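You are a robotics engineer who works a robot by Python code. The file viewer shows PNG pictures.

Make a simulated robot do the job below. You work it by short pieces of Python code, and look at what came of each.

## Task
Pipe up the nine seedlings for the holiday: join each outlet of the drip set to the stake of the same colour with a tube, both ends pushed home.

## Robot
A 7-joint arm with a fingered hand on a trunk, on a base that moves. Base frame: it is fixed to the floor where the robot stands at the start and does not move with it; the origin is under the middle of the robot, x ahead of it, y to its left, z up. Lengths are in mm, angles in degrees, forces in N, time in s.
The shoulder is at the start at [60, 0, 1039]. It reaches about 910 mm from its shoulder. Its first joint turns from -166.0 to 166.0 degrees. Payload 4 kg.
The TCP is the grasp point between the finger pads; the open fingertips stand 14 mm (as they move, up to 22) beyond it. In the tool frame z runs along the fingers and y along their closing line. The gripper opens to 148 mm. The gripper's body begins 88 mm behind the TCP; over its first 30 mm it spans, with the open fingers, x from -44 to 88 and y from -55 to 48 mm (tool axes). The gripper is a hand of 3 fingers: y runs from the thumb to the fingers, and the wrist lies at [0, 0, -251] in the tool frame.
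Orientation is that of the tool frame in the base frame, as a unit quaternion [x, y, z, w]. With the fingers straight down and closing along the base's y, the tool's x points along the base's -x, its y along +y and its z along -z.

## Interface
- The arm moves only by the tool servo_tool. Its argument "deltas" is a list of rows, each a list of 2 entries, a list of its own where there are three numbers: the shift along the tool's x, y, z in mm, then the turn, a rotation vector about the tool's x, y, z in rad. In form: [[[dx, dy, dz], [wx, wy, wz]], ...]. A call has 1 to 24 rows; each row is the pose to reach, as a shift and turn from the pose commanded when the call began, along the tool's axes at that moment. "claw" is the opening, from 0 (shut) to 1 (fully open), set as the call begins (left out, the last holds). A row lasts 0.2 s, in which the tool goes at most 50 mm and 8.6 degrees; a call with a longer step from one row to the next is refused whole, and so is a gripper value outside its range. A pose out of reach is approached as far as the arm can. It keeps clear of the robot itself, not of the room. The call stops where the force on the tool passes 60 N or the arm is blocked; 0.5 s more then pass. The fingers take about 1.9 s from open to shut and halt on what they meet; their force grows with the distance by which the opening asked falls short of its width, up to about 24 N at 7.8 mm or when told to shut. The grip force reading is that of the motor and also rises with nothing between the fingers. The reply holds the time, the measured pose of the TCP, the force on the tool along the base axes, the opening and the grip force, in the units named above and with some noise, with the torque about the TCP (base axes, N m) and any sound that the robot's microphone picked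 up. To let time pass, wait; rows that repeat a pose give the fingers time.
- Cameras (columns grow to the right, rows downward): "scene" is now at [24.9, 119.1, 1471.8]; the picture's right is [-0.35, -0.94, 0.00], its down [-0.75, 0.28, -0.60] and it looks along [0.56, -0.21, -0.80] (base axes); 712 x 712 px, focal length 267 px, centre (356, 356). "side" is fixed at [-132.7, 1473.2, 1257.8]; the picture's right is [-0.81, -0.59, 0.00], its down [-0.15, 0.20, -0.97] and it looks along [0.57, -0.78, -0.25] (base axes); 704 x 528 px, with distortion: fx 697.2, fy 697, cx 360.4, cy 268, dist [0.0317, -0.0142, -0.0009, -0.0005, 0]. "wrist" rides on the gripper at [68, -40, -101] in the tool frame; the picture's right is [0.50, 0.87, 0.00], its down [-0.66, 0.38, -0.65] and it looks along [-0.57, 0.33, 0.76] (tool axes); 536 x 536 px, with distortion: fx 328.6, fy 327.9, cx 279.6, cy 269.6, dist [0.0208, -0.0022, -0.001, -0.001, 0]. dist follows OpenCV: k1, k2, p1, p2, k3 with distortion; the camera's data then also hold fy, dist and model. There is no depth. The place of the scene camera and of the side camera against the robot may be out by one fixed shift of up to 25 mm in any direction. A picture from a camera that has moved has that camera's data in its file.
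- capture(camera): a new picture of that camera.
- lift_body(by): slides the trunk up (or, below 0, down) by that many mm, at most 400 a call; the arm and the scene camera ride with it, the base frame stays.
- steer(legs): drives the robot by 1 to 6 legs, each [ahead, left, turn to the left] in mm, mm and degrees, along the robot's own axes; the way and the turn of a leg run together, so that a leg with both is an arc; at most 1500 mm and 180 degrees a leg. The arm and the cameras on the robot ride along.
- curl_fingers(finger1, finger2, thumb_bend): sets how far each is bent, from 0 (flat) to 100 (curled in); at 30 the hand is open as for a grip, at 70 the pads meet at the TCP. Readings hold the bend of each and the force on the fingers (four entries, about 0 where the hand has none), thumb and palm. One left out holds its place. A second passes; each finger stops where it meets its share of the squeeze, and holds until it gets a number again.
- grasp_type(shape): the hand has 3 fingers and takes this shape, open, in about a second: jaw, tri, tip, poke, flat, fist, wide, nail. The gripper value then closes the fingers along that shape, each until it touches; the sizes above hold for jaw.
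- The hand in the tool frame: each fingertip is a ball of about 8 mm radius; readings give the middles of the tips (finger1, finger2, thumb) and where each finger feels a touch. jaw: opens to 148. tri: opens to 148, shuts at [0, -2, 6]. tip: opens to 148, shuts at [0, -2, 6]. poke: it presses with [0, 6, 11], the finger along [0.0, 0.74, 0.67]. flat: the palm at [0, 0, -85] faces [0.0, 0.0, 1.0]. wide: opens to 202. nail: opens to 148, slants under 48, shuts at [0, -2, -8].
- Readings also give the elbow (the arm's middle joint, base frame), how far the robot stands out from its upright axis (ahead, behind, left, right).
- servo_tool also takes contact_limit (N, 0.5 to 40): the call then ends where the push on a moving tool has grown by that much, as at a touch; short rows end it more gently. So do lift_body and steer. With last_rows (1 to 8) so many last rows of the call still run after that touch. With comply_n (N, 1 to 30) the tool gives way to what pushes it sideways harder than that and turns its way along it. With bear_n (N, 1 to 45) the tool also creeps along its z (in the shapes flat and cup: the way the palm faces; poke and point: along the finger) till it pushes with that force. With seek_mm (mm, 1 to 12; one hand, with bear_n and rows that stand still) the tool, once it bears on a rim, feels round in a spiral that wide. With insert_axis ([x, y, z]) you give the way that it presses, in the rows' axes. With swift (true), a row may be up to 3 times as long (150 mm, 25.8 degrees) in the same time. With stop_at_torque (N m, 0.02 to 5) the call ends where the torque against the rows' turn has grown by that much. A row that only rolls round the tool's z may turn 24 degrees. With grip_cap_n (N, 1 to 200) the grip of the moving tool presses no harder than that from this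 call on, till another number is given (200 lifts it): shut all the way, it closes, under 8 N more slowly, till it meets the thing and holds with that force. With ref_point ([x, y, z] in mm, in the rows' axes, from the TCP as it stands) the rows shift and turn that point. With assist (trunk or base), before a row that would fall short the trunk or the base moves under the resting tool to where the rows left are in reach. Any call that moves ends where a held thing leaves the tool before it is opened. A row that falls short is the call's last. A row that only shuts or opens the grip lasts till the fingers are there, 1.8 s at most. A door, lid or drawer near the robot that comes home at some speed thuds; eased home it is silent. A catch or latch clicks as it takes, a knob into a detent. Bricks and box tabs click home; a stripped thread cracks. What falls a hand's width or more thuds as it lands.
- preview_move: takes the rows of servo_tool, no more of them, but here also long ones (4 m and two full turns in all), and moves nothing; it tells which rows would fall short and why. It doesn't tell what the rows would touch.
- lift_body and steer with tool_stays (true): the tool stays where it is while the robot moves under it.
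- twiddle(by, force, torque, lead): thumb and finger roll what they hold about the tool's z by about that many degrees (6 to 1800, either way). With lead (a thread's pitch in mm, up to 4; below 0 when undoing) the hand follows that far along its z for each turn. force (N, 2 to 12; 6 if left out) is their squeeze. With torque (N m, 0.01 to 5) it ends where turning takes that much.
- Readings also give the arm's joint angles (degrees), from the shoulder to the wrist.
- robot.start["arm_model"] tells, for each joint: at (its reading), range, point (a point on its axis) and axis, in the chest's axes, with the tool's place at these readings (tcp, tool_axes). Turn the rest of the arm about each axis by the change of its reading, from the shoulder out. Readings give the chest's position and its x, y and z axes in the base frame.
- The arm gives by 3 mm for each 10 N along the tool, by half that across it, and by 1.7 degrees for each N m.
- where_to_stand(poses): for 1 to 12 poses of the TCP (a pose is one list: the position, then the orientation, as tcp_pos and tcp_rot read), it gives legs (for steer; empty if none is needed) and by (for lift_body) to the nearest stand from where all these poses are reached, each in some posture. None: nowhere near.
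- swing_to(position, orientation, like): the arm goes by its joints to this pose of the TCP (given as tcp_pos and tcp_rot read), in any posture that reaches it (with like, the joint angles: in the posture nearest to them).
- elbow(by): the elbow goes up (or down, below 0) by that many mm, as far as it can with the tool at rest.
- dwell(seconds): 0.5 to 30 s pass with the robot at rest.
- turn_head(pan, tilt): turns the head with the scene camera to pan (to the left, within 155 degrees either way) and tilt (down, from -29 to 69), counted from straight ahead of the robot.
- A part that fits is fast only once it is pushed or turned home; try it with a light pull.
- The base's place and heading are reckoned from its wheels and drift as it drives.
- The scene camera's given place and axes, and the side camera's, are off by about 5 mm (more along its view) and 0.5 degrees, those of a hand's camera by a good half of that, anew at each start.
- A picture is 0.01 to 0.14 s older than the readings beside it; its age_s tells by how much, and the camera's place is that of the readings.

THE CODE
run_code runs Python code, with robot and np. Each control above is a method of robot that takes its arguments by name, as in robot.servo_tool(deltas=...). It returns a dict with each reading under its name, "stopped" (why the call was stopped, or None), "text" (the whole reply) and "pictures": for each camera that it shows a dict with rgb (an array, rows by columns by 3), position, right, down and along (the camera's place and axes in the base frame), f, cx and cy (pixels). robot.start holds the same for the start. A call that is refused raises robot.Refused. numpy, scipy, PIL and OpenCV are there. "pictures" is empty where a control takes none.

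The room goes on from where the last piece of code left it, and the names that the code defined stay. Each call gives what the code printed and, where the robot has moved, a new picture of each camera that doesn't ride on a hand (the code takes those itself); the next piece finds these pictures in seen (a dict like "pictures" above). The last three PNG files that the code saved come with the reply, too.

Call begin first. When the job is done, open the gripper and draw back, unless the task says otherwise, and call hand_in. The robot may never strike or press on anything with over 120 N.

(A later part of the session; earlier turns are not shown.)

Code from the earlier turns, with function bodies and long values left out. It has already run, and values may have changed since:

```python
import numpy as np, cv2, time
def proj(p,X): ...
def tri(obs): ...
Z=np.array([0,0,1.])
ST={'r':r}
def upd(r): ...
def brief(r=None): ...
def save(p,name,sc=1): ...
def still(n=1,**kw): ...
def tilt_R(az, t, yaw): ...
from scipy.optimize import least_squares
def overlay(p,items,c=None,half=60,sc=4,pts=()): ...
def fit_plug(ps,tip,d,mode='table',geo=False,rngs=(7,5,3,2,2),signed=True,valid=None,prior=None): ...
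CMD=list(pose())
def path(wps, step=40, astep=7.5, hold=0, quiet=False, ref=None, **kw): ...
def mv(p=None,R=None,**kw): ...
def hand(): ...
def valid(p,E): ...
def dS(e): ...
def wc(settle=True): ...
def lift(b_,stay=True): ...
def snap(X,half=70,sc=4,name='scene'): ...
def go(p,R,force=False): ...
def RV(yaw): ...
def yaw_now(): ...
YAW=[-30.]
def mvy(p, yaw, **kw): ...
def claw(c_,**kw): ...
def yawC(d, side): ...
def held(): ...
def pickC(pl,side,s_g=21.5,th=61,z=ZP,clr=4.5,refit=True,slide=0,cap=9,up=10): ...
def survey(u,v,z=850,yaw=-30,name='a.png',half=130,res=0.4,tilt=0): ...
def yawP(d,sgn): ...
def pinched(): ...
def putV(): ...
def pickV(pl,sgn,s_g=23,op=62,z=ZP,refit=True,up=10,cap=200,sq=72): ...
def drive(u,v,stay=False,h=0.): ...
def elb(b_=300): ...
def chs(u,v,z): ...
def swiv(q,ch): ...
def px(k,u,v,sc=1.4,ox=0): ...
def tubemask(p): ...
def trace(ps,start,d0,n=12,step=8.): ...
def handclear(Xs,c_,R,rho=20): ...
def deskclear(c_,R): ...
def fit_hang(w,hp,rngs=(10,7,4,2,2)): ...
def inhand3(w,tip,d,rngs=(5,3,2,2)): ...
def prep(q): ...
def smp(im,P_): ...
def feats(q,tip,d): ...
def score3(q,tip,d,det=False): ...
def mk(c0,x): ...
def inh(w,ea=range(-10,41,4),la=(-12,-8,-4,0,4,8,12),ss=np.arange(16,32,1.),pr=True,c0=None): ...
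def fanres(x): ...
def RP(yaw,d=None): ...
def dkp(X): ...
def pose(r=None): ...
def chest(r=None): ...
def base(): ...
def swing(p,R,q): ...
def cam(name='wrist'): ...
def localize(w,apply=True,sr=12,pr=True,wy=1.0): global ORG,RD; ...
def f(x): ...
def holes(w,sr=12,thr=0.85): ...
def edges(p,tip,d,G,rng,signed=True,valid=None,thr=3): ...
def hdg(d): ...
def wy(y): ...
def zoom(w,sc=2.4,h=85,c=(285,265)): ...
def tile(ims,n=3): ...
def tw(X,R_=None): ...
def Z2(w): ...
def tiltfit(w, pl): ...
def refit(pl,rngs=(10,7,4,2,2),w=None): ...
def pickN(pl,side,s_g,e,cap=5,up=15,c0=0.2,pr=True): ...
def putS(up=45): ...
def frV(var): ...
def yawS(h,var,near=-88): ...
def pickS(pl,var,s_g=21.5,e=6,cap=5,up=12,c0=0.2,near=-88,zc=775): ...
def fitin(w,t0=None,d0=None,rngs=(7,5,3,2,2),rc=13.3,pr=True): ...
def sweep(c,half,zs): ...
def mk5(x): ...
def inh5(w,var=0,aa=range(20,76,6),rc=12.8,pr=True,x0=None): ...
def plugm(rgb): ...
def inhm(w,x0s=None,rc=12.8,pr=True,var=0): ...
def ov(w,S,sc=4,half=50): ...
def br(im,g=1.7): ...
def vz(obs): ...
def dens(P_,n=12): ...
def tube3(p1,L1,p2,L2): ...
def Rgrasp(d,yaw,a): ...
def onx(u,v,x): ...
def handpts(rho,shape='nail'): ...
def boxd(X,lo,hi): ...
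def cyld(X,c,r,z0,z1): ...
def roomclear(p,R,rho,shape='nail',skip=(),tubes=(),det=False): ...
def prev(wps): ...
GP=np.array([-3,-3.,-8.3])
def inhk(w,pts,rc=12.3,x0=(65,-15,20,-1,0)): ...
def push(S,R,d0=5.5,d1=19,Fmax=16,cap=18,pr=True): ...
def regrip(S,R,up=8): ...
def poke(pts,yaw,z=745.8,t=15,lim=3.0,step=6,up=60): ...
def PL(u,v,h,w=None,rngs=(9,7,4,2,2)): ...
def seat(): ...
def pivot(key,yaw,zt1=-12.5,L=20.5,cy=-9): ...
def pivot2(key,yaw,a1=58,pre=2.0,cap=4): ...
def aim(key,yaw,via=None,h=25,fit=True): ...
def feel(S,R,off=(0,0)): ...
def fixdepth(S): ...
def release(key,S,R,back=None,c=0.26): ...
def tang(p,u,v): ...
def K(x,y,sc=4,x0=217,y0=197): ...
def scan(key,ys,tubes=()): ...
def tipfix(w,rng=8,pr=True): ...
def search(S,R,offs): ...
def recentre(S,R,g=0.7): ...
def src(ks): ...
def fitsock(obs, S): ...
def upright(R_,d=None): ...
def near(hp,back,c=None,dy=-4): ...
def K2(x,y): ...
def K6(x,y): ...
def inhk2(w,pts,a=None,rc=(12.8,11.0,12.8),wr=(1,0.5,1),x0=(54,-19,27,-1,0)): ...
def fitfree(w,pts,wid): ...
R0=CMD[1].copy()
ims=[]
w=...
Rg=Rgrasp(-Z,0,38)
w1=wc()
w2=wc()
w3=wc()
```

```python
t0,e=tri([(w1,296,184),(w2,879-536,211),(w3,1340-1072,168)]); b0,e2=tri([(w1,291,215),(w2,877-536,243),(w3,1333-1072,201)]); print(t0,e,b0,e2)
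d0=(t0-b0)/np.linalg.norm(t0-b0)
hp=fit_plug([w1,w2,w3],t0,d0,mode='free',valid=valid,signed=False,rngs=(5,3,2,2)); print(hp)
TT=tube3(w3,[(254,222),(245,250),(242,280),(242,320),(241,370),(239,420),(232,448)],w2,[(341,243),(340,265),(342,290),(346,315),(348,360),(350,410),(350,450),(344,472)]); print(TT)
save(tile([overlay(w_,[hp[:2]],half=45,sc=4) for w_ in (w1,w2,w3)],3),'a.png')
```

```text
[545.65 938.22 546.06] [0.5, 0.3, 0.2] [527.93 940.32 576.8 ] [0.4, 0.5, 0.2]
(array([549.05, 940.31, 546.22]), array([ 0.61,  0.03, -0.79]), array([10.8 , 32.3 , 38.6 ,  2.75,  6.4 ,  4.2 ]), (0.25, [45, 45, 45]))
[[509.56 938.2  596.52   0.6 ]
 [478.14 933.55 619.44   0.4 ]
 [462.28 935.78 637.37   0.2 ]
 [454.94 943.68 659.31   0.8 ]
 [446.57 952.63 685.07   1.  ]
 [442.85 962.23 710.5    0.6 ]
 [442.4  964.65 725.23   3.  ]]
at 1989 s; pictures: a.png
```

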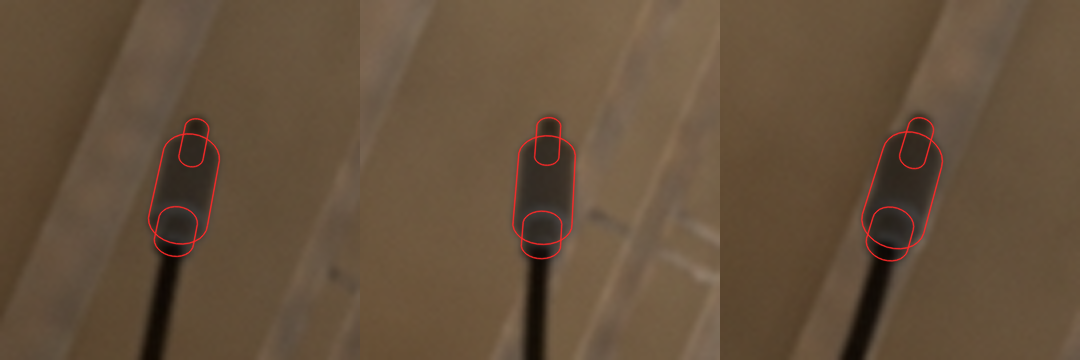

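```python
Rg=Rgrasp(hp[1],0,42); print(Rg)
def near(hp,back,c=None,dy=-4,s=25.5):
    g=hp[0]-s*hp[1]; kw={} if c is None else dict(claw=c)
    return mv(g-back*Rg[:,2],Rg,ref=GP+[0,dy,0],step=10,astep=4,contact_limit=3,quiet=True,**kw)
g=hp[0]-25.5*hp[1]; wp=[(g-150*Rg[:,2]+[0,0,-5],Rg)]
r=prev(wp+[(g,Rg)])
if 'would fall short' not in r['text']:
    path(wp,step=15,astep=4); elb(100); near(hp,70,0.3); upd(robot.dwell(seconds=1)); w4=wc()
    h1=fit_plug([w1,w2,w3,w4],hp[0],hp[1],mode='free',valid=valid,signed=False,rngs=(8,5,3,2,2)); print(h1)
    h1=fit_hang(w4,h1); print(h1)
    save(overlay(w4,[h1[:2]],half=80,sc=3),'a.png'); save(w4,'b.png',1.3); brief()
```

```text
[[-0.08  0.    1.  ]
 [ 0.05  1.   -0.  ]
 [-1.    0.05 -0.08]]
every row is in reach
fingertips at the last pose, as now bent (base frame): [[841.0, 710.0, 521.0], [846.0, 703.0, 611.0], [815.0, 634.0, 562.0]]
t 1991.3 pos [383.66 939.37 571.66] F [-0.1   1.36 -0.5 ] w 89.5 gf 0.0 q [-68, 61, -18, 124, 56, -74, -75] stop None 
t 1992.0 pos [383.49 939.52 571.66] F [-0.37  0.39  0.6 ] w 89.5 gf 0.1 q [-62, 60, -13, 124, 54, -78, -78] stop None 
(array([544.93, 938.59, 547.44]), array([ 0.6 ,  0.02, -0.8 ]), array([10.8 , 32.3 , 38.6 ,  2.75,  6.4 ,  4.2 ]), (0.28, [45, 47, 48, 112]))
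(array([556.96, 940.45, 550.32]), array([ 0.54,  0.01, -0.84]), array([10.8 , 32.3 , 38.6 ,  2.75,  6.4 ,  4.2 ]), (0.2, [106]))
t 1997.4 pos [474.21 946.41 566.46] F [-0.32 -0.02  0.6 ] w 42.9 gf 0.0 q [-55, 63, -17, 111, 47, -70, -82] stop None
at 1997 s; pictures: scene, side, a.png, b.png
```

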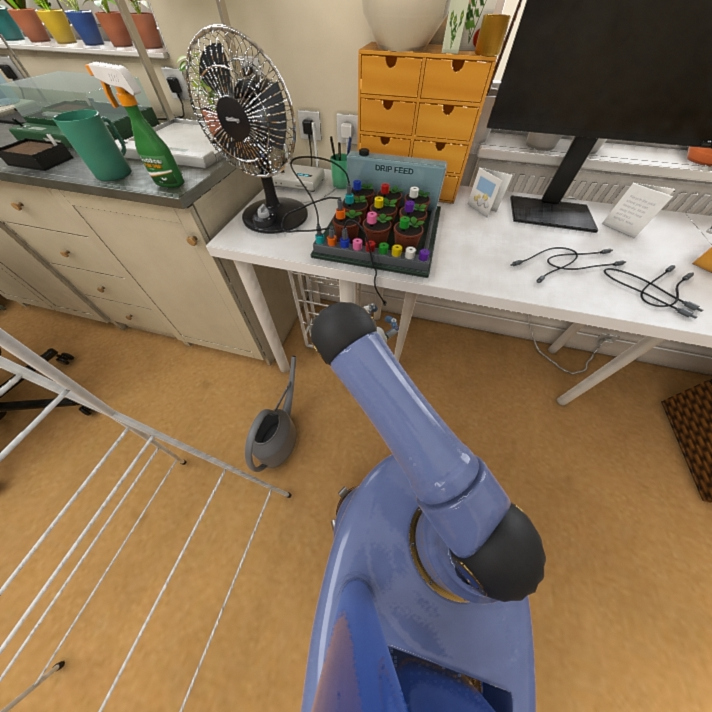

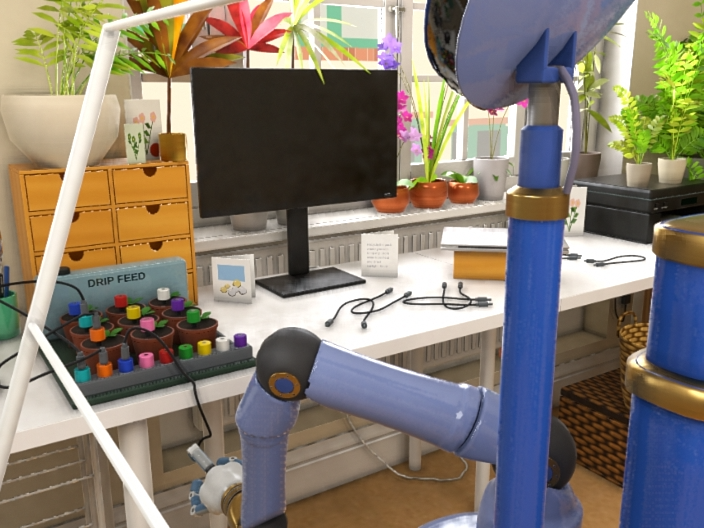

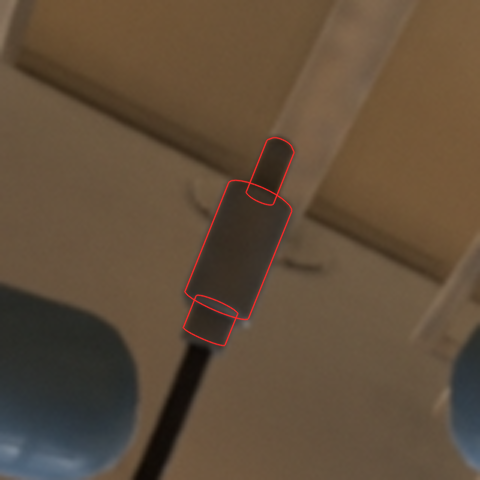

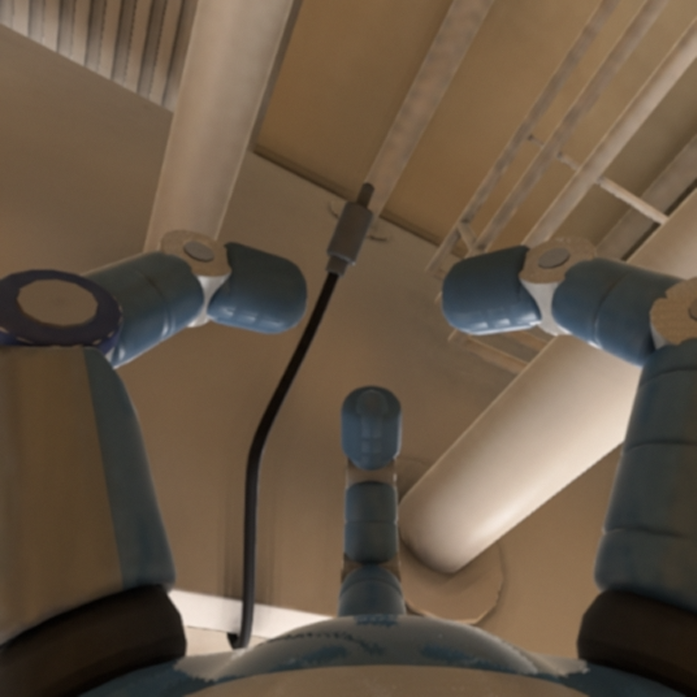

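```python
hm=((h1[0]+hp[0])/2,hp[1])
near(hm,42); upd(robot.dwell(seconds=1)); w5=wc()
mv(CMD[0]+[0,0,-22],step=8,quiet=True); w6=wc()
h2=fit_plug([w4,w5,w6],h1[0],h1[1],mode='free',valid=valid,signed=False,rngs=(10,6,3,2,2)); print(h2)
near(h2,16); upd(robot.dwell(seconds=1)); w7=wc()
h3=fit_plug([w5,w6,w7],h2[0],h2[1],mode='free',valid=valid,signed=False,rngs=(6,4,3,2,2)); print(h3)
h4=fit_plug([w7],h3[0],h3[1],mode='free',valid=valid,signed=False,rngs=(6,4,3,2,2)); print(h4)
save(br(tile([overlay(w_,[h3[:2]],half=70,sc=3) for w_ in (w5,w6,w7)],3),1.4),'a.png'); print(dkp(ST['r']['elbow']))
```

```text
(array([553.73, 939.95, 549.37]), array([ 0.52,  0.  , -0.85]), array([10.8 , 32.3 , 38.6 ,  2.75,  6.4 ,  4.2 ]), (0.24, [108, 123, 117]))
(array([548.51, 939.27, 547.34]), array([ 0.57,  0.02, -0.82]), array([10.8 , 32.3 , 38.6 ,  2.75,  6.4 ,  4.2 ]), (0.51, [129, 122, 155]))
(array([552.95, 940.87, 548.37]), array([ 0.51,  0.  , -0.86]), array([10.8 , 32.3 , 38.6 ,  2.75,  6.4 ,  4.2 ]), (0.21, [139]))
[132.53 934.42 875.86]
at 2005 s; pictures: scene, side, a.png
```

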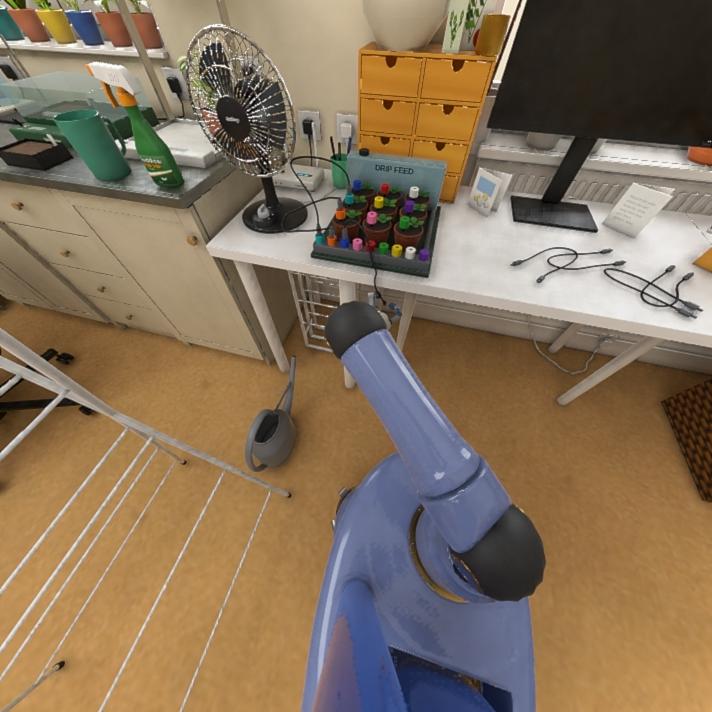

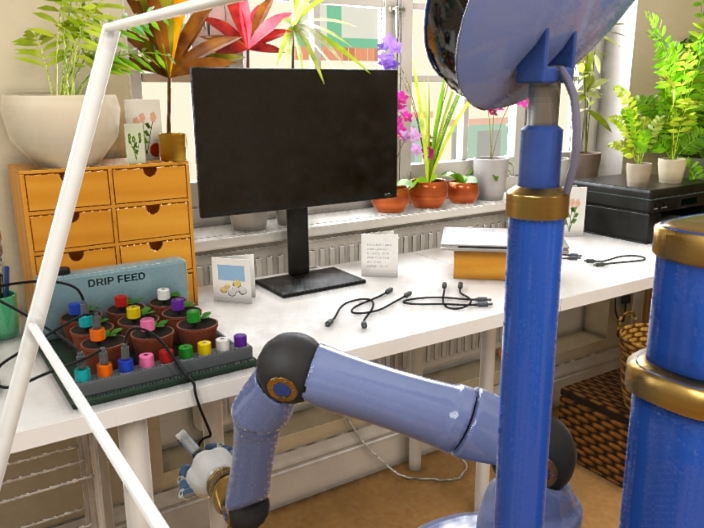

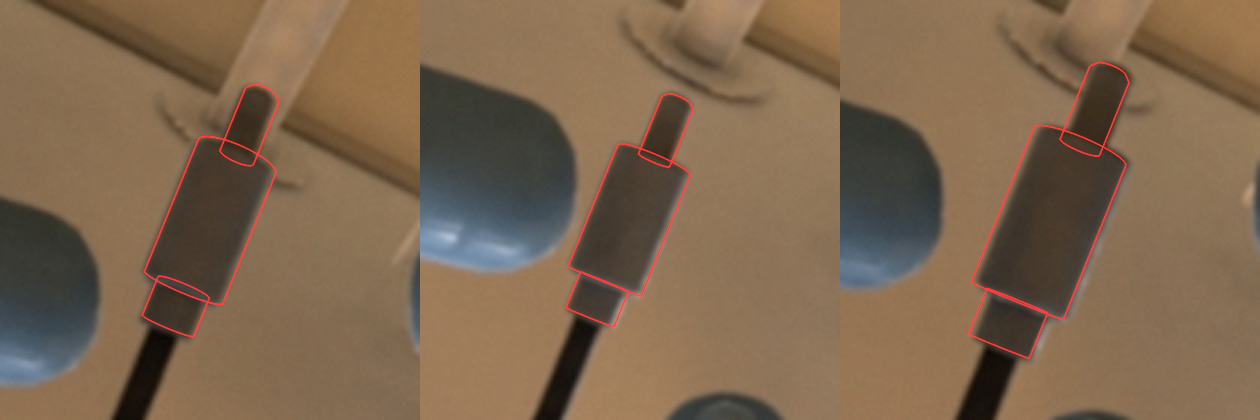

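```python
hg=(np.array([552.5,940.7,548.3]),np.array([0.53,0.,-0.848]))
Rg=Rgrasp(hg[1],0,42)
near(hg,0,0.2,dy=-1.5,s=25); upd(robot.dwell(seconds=1)); z0=zoom(wc(),2.4,85,(285,255))
still(8,claw=0,grip_cap_n=5); hand(); z1=zoom(wc(),2.4,85,(285,255))
still(5,claw=0,grip_cap_n=10); hand(); w=wc(); z2=zoom(w,2.4,85,(285,255))
save(br(tile([z0,z1,z2],3),1.3),'a.png'); save(br(zoom(w,6,68,(285,255)),1.5),'b.png')
```

```text
tips [[5.8, 4.5, -8.0], [-6.2, 2.4, -6.7], [-0.6, -8.8, -8.4]] ff [0.0, 0.0, 0.0, 0.0, 0.1, 0.1] gf 5.0 touch None F [-0.19 -0.07  0.9 ]
  tips [[6.4, 3.8, -7.1], [-5.3, 3.2, -6.8], [0.0, -6.9, -8.4]] ff [0.0, 0.1, 0.0, 0.0, 0.0, 0.0] gf 10.6 touch None F [-0.62 -0.35  0.4 ]
at 2013 s; pictures: scene, side, a.png, b.png
```

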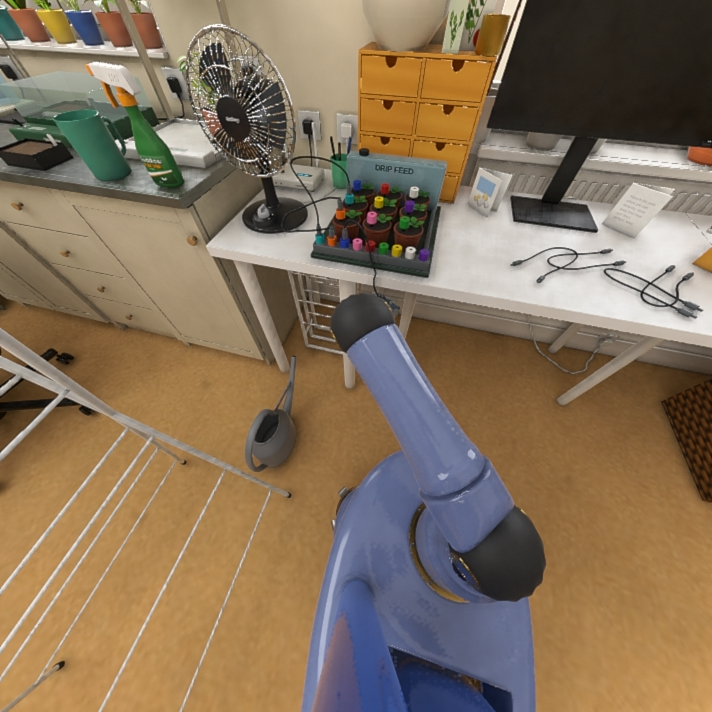

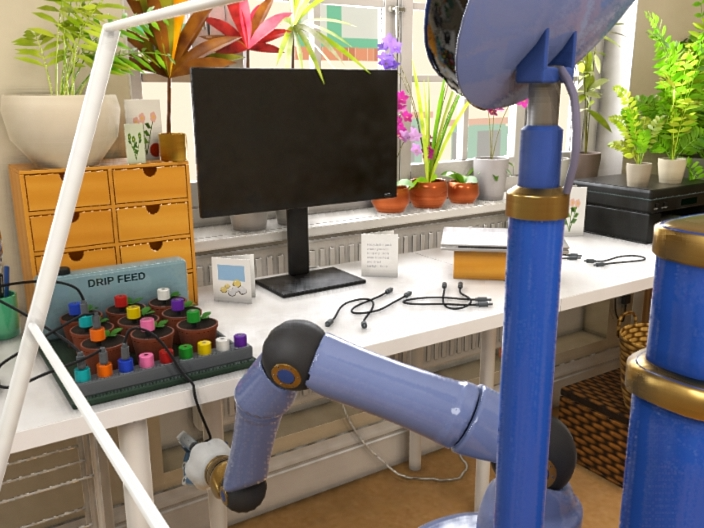

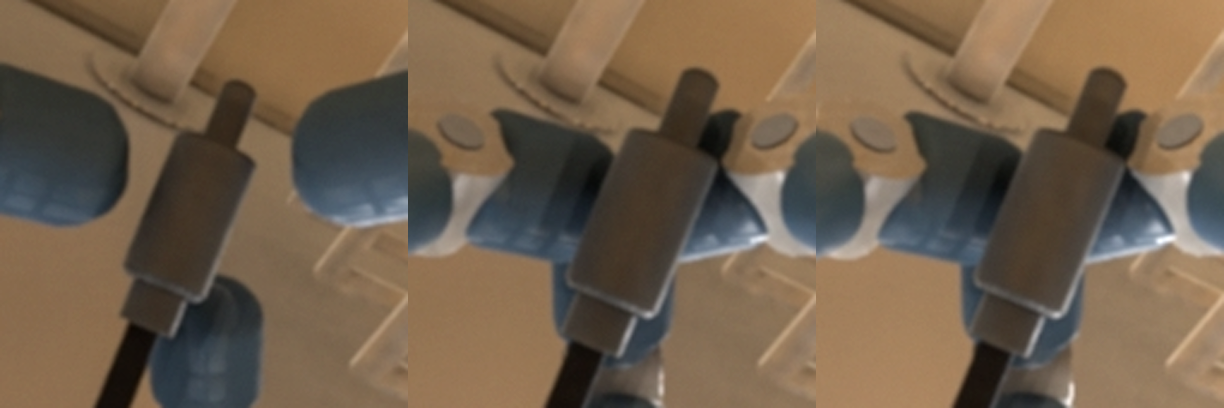

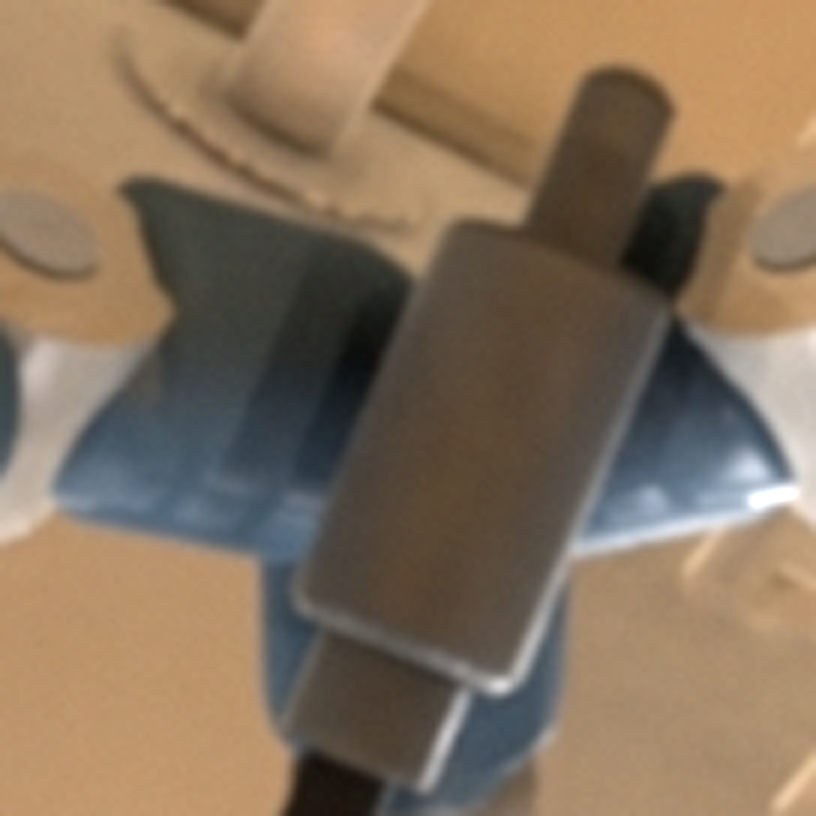

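```python
claw(0.3,grip_cap_n=200); upd(robot.dwell(seconds=2)); wa=wc()
def infr(h,w):
    p_,R_=w['tcp']; return R_.T@(h[0]-p_),R_.T@h[1]
ha=fit_plug([wa],hg[0],hg[1],mode='free',valid=valid,signed=False,rngs=(8,5,3,2,2)); print(ha,infr(ha,wa))
mv(CMD[0]-14*Rg[:,2],step=6,quiet=True); upd(robot.dwell(seconds=1)); wb=wc()
mv(CMD[0]-14*Rg[:,2]+[0,0,10],step=6,quiet=True); upd(robot.dwell(seconds=1)); wd=wc()
hb=fit_plug([wa,wb,wd],ha[0],ha[1],mode='free',valid=valid,signed=False,rngs=(5,3,2,2)); print(hb,infr(hb,wa))
for w_ in (wb,wd): print(fit_plug([w_],hb[0],hb[1],mode='free',valid=valid,signed=False,rngs=(4,3,2,2)))
save(br(tile([overlay(w_,[hb[:2]],half=70,sc=3) for w_ in (wa,wb,wd)],3),1.4),'a.png')
```

```text
(array([551.17, 940.83, 548.19]), array([ 0.57,  0.03, -0.82]), array([10.8 , 32.3 , 38.6 ,  2.75,  6.4 ,  4.2 ]), (0.15, [27])) (array([15.72, -3.03,  8.38]), array([0.71, 0.03, 0.7 ]))
(array([554.94, 941.23, 546.89]), array([ 0.45, -0.12, -0.88]), array([10.8 , 32.3 , 38.6 ,  2.75,  6.4 ,  4.2 ]), (0.39, [28, 24, 41])) (array([16.33, -2.64, 12.32]), array([ 0.79, -0.11,  0.6 ]))
(array([541.64, 936.56, 542.42]), array([ 0.31, -0.16, -0.94]), array([10.8 , 32.3 , 38.6 ,  2.75,  6.4 ,  4.2 ]), (0.24, [29]))
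(array([558.82, 941.86, 547.54]), array([ 0.57, -0.15, -0.8 ]), array([10.8 , 32.3 , 38.6 ,  2.75,  6.4 ,  4.2 ]), (0.36, [73]))
at 2022 s; pictures: scene, side, a.png
```

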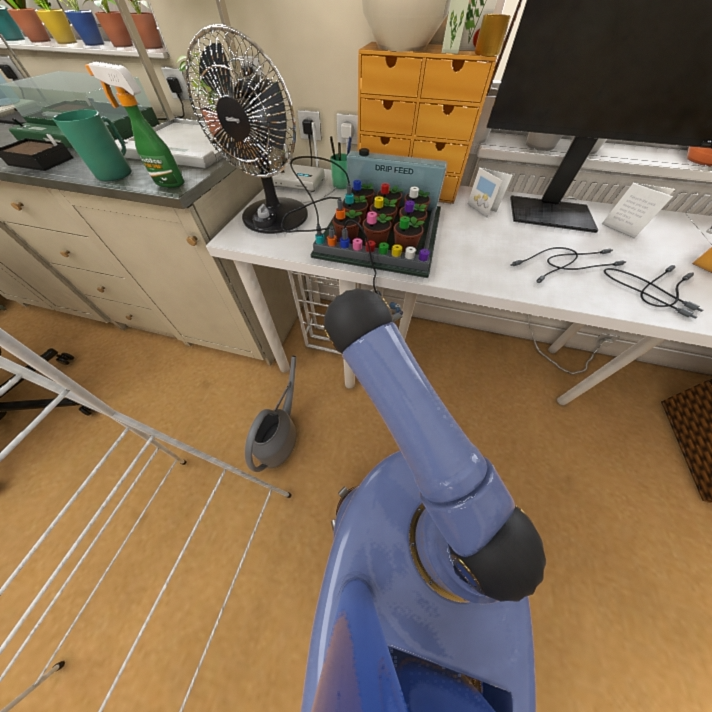

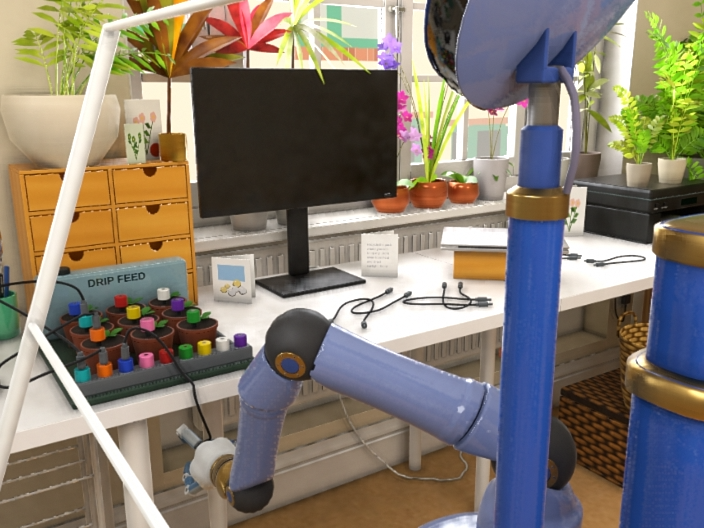

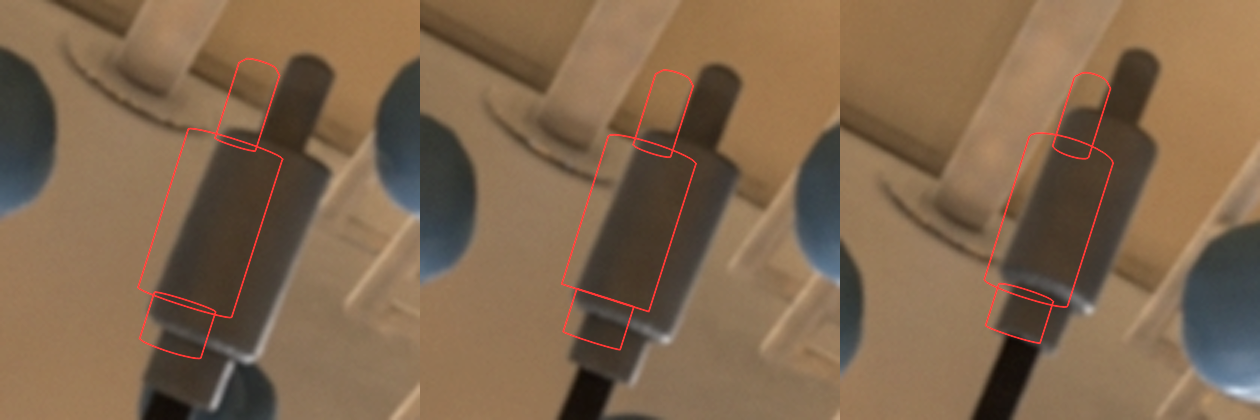

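```python
def unov(p,h,x,y,half=70,sc=3):
    c=proj(p,h[0]-20*np.array(h[1])); x0=int(np.clip(c[0]-half,0,p['rgb'].shape[1]-2*half));y0=int(np.clip(c[1]-half,0,p['rgb'].shape[0]-2*half))
    return ((x+0.5)/sc-0.5+x0,(y+0.5)/sc-0.5+y0)
def fitkp(obs,h0):
    def mkp(x): return x[:3],x[3:]/np.linalg.norm(x[3:])
    def f(x):
        t_,d_=mkp(x); return np.r_[np.concatenate([proj(p,t_-s_*d_)-np.array(uv) for p,pts in obs for s_,uv in pts]),np.linalg.norm(x[3:])-1]
    so=least_squares(f,np.r_[h0[0],h0[1]]); print('kp res',so.fun.round(1)); return mkp(so.x)
kp=[(wa,[(0.5,unov(wa,hb,312,65)),(32.3,unov(wa,hb,205,335)),(38.6,unov(wa,hb,180,395))]),
    (wb,[(0.5,unov(wb,hb,720-420,75)),(32.3,unov(wb,hb,622-420,320)),(38.6,unov(wb,hb,602-420,370))]),
    (wd,[(0.5,unov(wd,hb,1140-840,60)),(32.3,unov(wd,hb,1047-840,292)),(38.6,unov(wd,hb,1026-840,338))])]
hk=fitkp(kp,hb); print(hk)
hb2=fit_plug([wa,wb,wd],hk[0],hk[1],mode='free',valid=valid,signed=False,rngs=(4,3,2,2)); print(hb2,infr(hb2,wa))
for w_ in (wa,wb,wd): print(fit_plug([w_],hb2[0],hb2[1],mode='free',valid=valid,signed=False,rngs=(4,3,2,2)))
save(br(tile([overlay(w_,[hb2[:2]],half=70,sc=3) for w_ in (wa,wb,wd)],3),1.4),'a.png')
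```

```text
kp res [-0.5  1.6 -0.8  1.3  0.3 -0.6  0.1 -1.  -0.2 -0.6 -0.2 -0.8  0.4 -0.2  0.2  0.   0.9  0.3 -0. ]
(array([536.52, 940.28, 539.7 ]), array([ 0.51, -0.02, -0.86]))
(array([538.5 , 941.12, 539.9 ]), array([ 0.46, -0.02, -0.89]), array([10.8 , 32.3 , 38.6 ,  2.75,  6.4 ,  4.2 ]), (0.25, [178, 160, 154])) (array([26.08, -2.67, -2.65]), array([ 0.8 , -0.02,  0.6 ]))
(array([538.68, 941.12, 539.71]), array([ 0.48, -0.  , -0.88]), array([10.8 , 32.3 , 38.6 ,  2.75,  6.4 ,  4.2 ]), (0.21, [173]))
(array([539.65, 941.83, 540.5 ]), array([ 0.48, -0.  , -0.87]), array([10.8 , 32.3 , 38.6 ,  2.75,  6.4 ,  4.2 ]), (0.23, [158]))
(array([540.15, 941.49, 540.13]), array([ 0.5 , -0.  , -0.87]), array([10.8 , 32.3 , 38.6 ,  2.75,  6.4 ,  4.2 ]), (0.2, [151]))
at 2022 s; pictures: a.png
```

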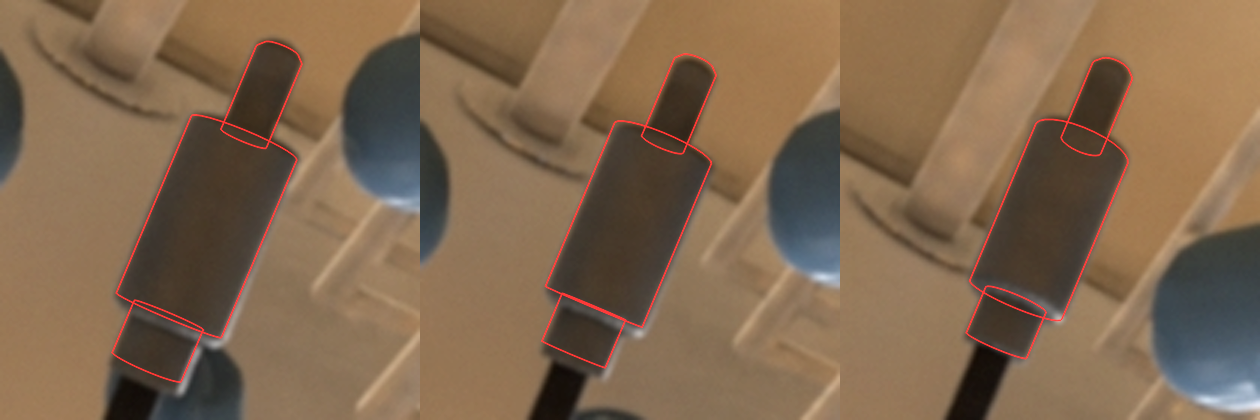

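```python
hg=(np.array([535.0,939.6,538.6]),np.array([0.49,0.,-0.872]))
Rg=Rgrasp(hg[1],0,47)
near(hg,12,0.22,dy=-2,s=25)
near(hg,0,dy=-0.5,s=25); upd(robot.dwell(seconds=1)); wz=wc(); z0=zoom(wz,2.4,85,(285,255))
hz=fit_plug([wz],hg[0],hg[1],mode='free',valid=valid,signed=False,rngs=(8,5,3,2,2)); print(hz,infr(hz,wz))
save(br(tile([z0,overlay(wz,[hg],half=68,sc=3)],2),1.3),'a.png')
```

```text
(array([538.01, 941.06, 540.11]), array([ 0.53, -0.  , -0.85]), array([10.8 , 32.3 , 38.6 ,  2.75,  6.4 ,  4.2 ]), (0.26, [153])) (array([11.95, -2.2 , 12.52]), array([0.64, 0.  , 0.77]))
at 2026 s; pictures: scene, side, a.png
```

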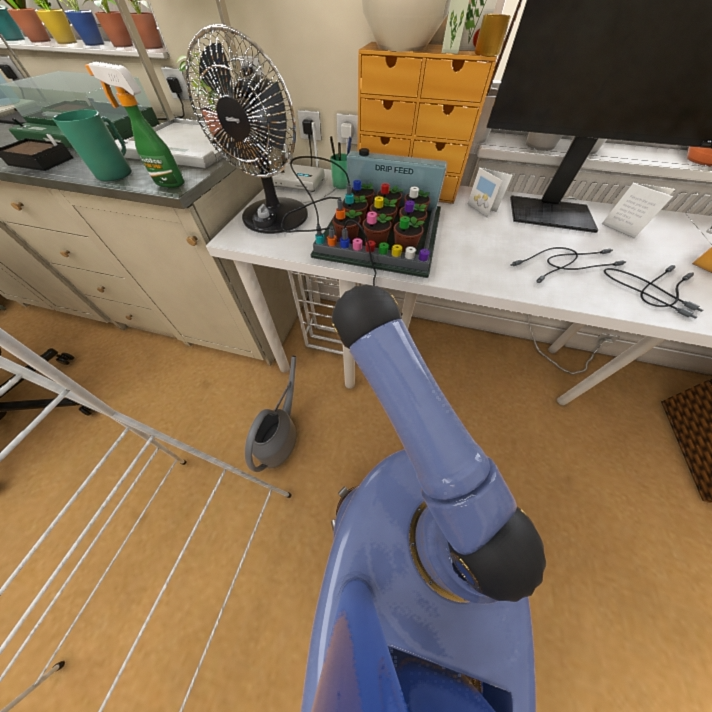

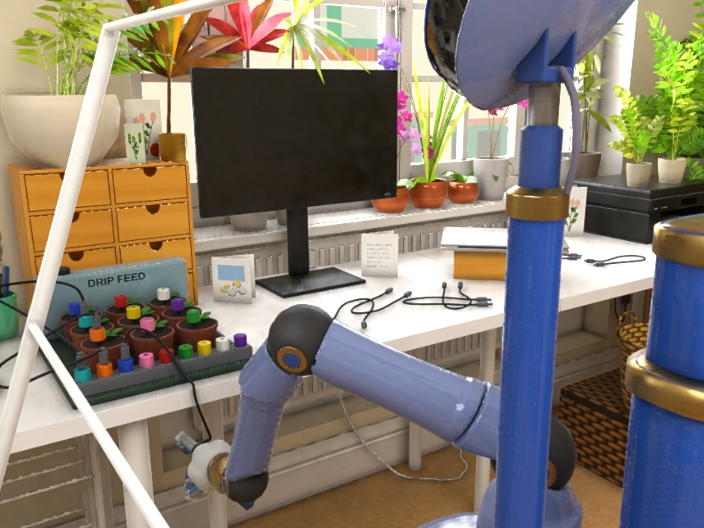

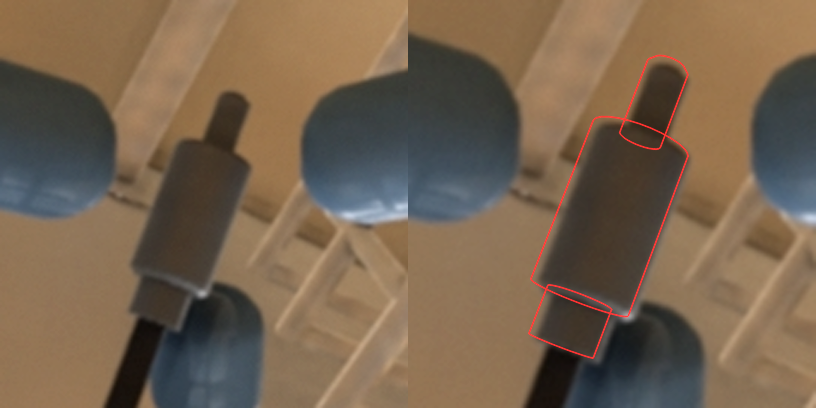

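```python
still(8,claw=0,grip_cap_n=4); hand(); z1=zoom(wc(),2.4,85,(285,255))
if held(): still(5,claw=0,grip_cap_n=9); hand()
w=wc(); z2=zoom(w,2.4,85,(285,255))
save(br(tile([z1,z2],2),1.3),'a.png'); save(br(zoom(w,6,68,(285,255)),1.5),'b.png')
```

```text
tips [[9.8, 4.8, -8.1], [-11.1, 5.8, -9.3], [0.0, -14.3, -7.7]] ff [2.4, 2.0, 0.0, 0.1, 3.6, 0.0] gf 3.6 touch [[6.1, 2.1, -4.1], [-7.1, 1.0, -9.5], [1.4, -9.6, -6.0]] F [-0.09 -0.04  0.5 ]
  tips [[10.1, 5.9, -8.5], [-9.7, 5.6, -10.7], [0.0, -14.3, -7.7]] ff [6.9, 5.5, 0.0, 0.1, 8.2, 0.1] gf 9.0 touch [[5.6, 1.5, -5.7], [-6.7, 1.2, -10.7], [0.8, -9.6, -5.9]] F [-0.09 -0.04  0.8 ]
at 2031 s; pictures: scene, side, a.png, b.png
```

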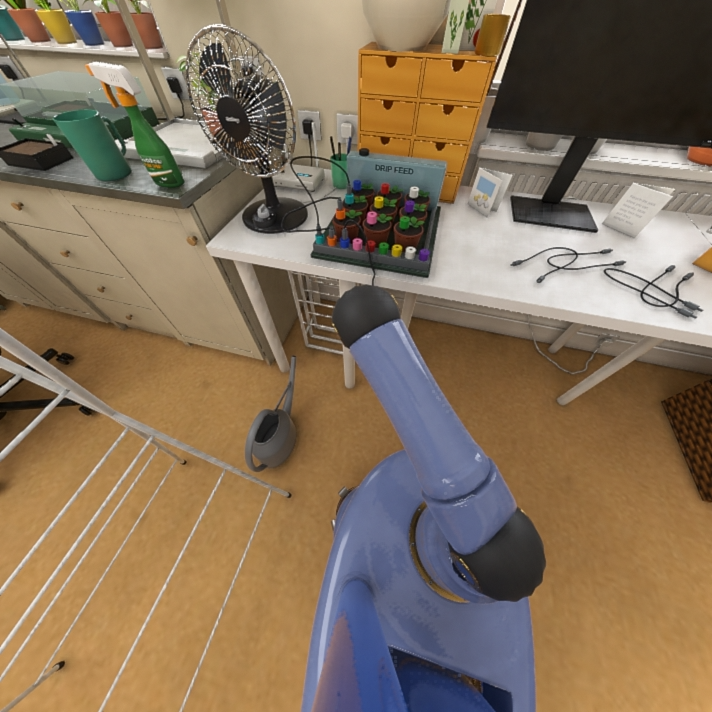

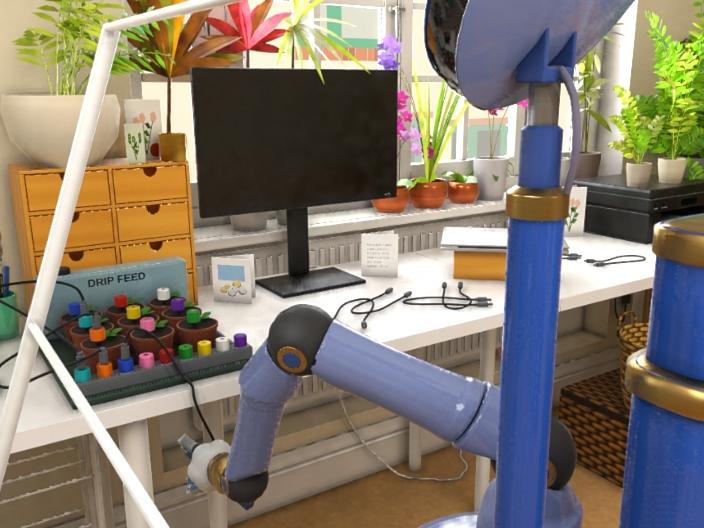

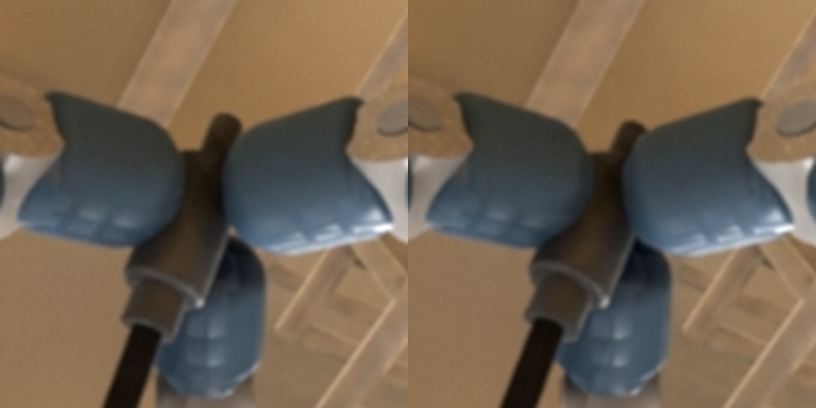

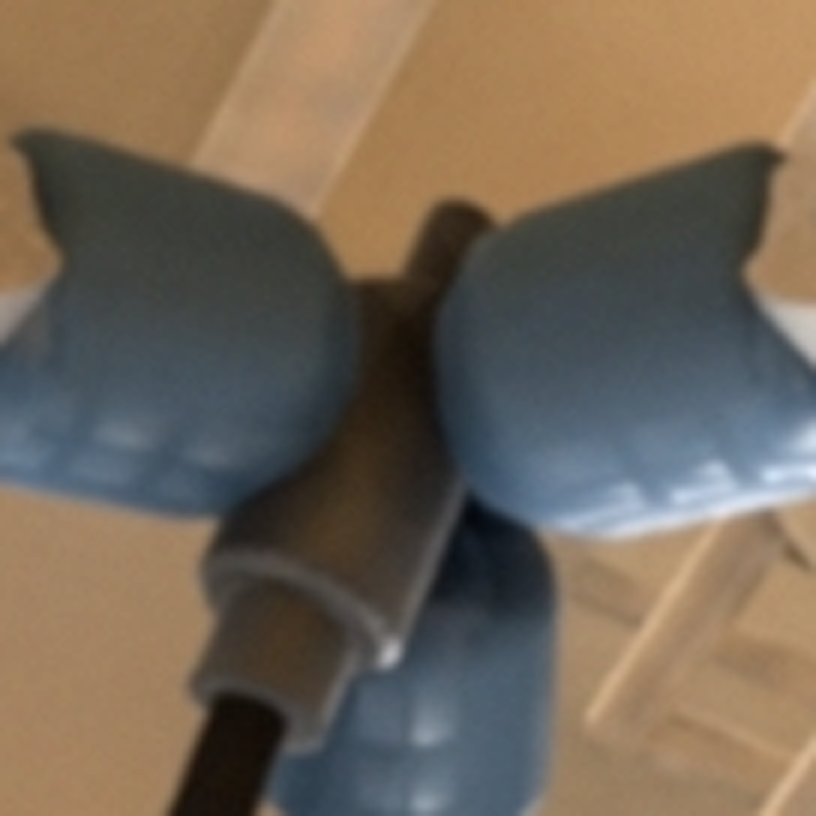

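```python
im=inhk2(w,[(0.5,K6(462,228)),(32.3,K6(300,612)),(38.6,K6(255,716))],rc=(12.3,12.3,12.3),wr=(1,1,1),x0=(63,10,21,-1,0))
r=path([(CMD[0]+[-110,5,15],Rg),([385,955,640],tilt_R(180,45,0)),([365,965,720],tilt_R(180,30,0)),([365,975,800],tilt_R(180,25,0))],step=15,astep=4); hand()
mv([375,985,880],tilt_R(180,15,10),step=15,astep=4,quiet=True); YAW[0]=10
elb(150); lift(250); drive(50,770,stay=True); hand(); elb(100)
w=wc(); localize(w,sr=16); w=wc(); localize(w)
save(tile([br(im,1.4),br(zoom(w,6,68,(285,255)),1.5)],2),'a.png')
```

```text
inhand tip [ 7.22 -0.61 10.68] d [0.39 0.15 0.91] x [65.43 21.45 20.14 -3.21  2.06] res [ 0.6 -0.  -0.3  1.3  0.7 -0.9  1.2  0.1 -1.8  0. ] s [15.3 25.  21.6] r [13.5 12.4 10.5] dist 133.1
t 2038.3 pos [366.17 975.05 801.16] F [-1.    0.36 -0.4 ] w 10.0 gf 8.8 q [-89, 26, -66, 92, 14, 54, -66] stop None 
  tips [[9.8, 4.0, -8.7], [-11.4, 4.1, -8.8], [-0.1, -13.6, -8.5]] ff [6.9, 4.6, 0.0, 0.0, 8.6, 0.0] gf 8.8 touch [[5.4, 1.4, -6.1], [-6.7, 0.2, -10.6], [0.1, -10.1, -9.2]] F [-1.    0.36 -0.4 ]
t 2041.0 pos [374.03 984.35 877.96] F [ 0.16 -0.69 -0.3 ] w 10.1 gf 9.1 q [-54, 25, -28, 64, 4, 81, -70] stop None 
t 2045.2 pos [375.65 984.87 877.86] F [-0.54  0.   -0.1 ] w 10.1 gf 8.7 q [-55, 34, -24, 96, 7, 41, -69] stop None 
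base (array([ 48.6 , 764.29]), -0.2535884216264783) None
  tips [[9.8, 4.0, -8.7], [-11.5, 4.5, -10.2], [-0.1, -13.6, -8.5]] ff [5.4, 6.7, 0.0, 0.0, 7.8, 0.0] gf 8.6 touch [[5.3, 0.5, -7.5], [-6.4, 0.1, -10.1], [0.4, -9.5, -8.8]] F [-0.46  0.36 -0.4 ]
t 2050.8 pos [375.91 978.43 879.46] F [-0.04  0.09  0.  ] w 9.7 gf 8.5 q [-78, 5, -32, 137, -16, 29, -39] stop None 
loc n 3 shift [ 1.38 -4.48  0.46 -0.08] res 0.1
loc n 3 shift [-0.12 -0.11  0.14 -0.04] res 0.05
at 2052 s; pictures: scene, side, a.png
```

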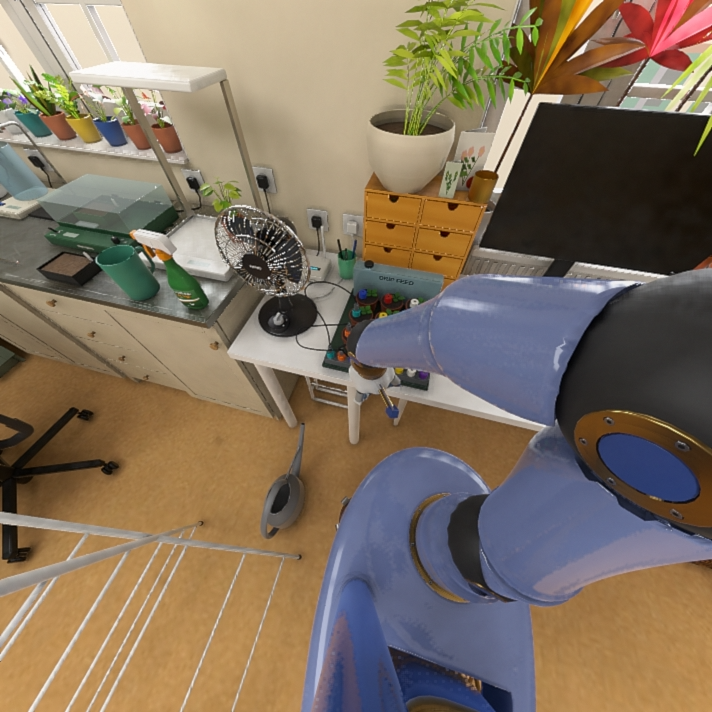

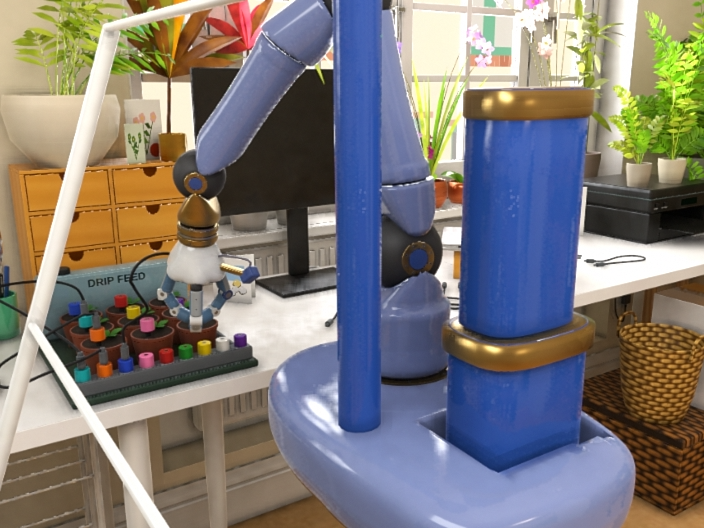

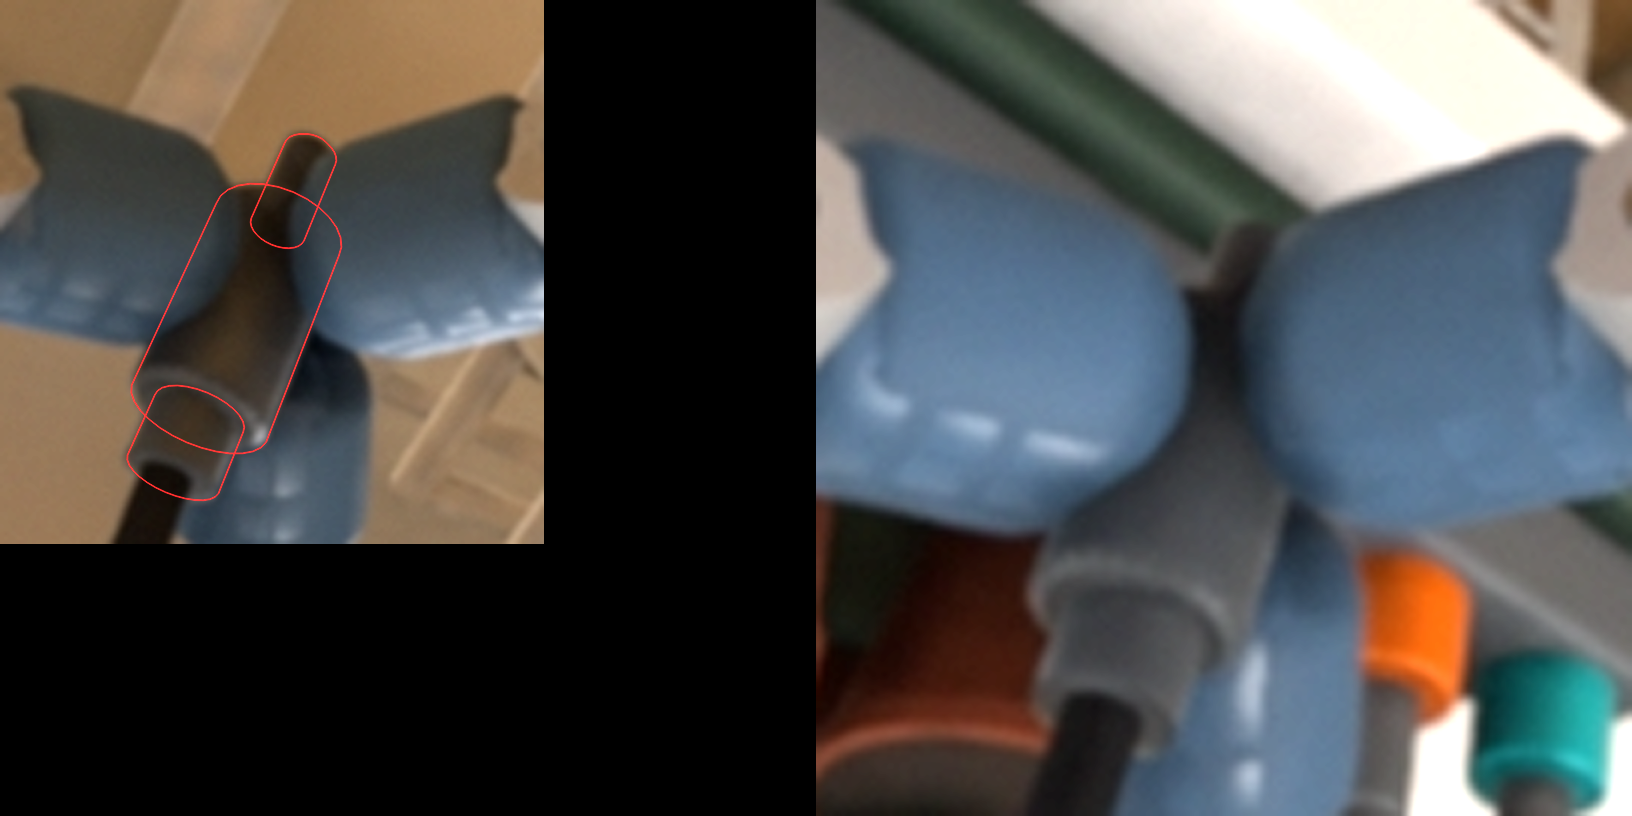

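```python
im=inhk2(w,[(0.5,K6(1250-816,250)),(32.3,K6(1137-816,622)),(38.6,K6(1102-816,716))],rc=(12.0,12.0,12.0),wr=(1,1,1),x0=(70,10,20,-1,0))
save(br(im,1.3),'a.png'); scan('s_blue',range(-180,91,15))
```

```text
inhand tip [ 4.02 -0.91 11.9 ] d [0.27 0.11 0.96] x [72.91 21.66 20.49 -2.33  2.74] res [ 0.5  0.  -0.4  0.5  0.7 -0.3  1.1  0.  -1.5  0. ] s [17.6 24.8 22. ] r [13.1 12.  10.5] dist 135.6
[(-180, -0.2, 'tank', 9, -9.9), (-165, -6.6, 'tank', 8, -17.5), (-150, -9.0, 'tank', 8, -20.2), (-135, -7.1, 'tank', 8, -17.8), (-120, -1.1, 'tank', 8, -10.7), (-105, 8.7, 'tank', 8, 0.9), (-90, 20.1, 'tank', 21, 15.6), (-75, 12.5, 'tank', 21, 6.9), (-60, 7.7, 'tank', 21, 1.8), (-45, 6.0, 'tank', 21, -0.5), (-30, 7.5, 'tank', 21, 0.7), (-15, 12.2, 'tank', 21, 5.4), (0, 19.7, 'tank', 21, 13.5), (15, 14.3, 'plugs_teal', 9, 8.3), (30, 7.0, 'plugs_teal', 8, -4.2), (45, 12.7, 'plugs_teal', 8, 6.2), (60, 17.1, 'tank', 34, 12.4), (75, 9.4, 'tank', 34, 4.0), (90, 4.8, 'tank', 34, -1.0)]
at 2052 s; pictures: a.png
```

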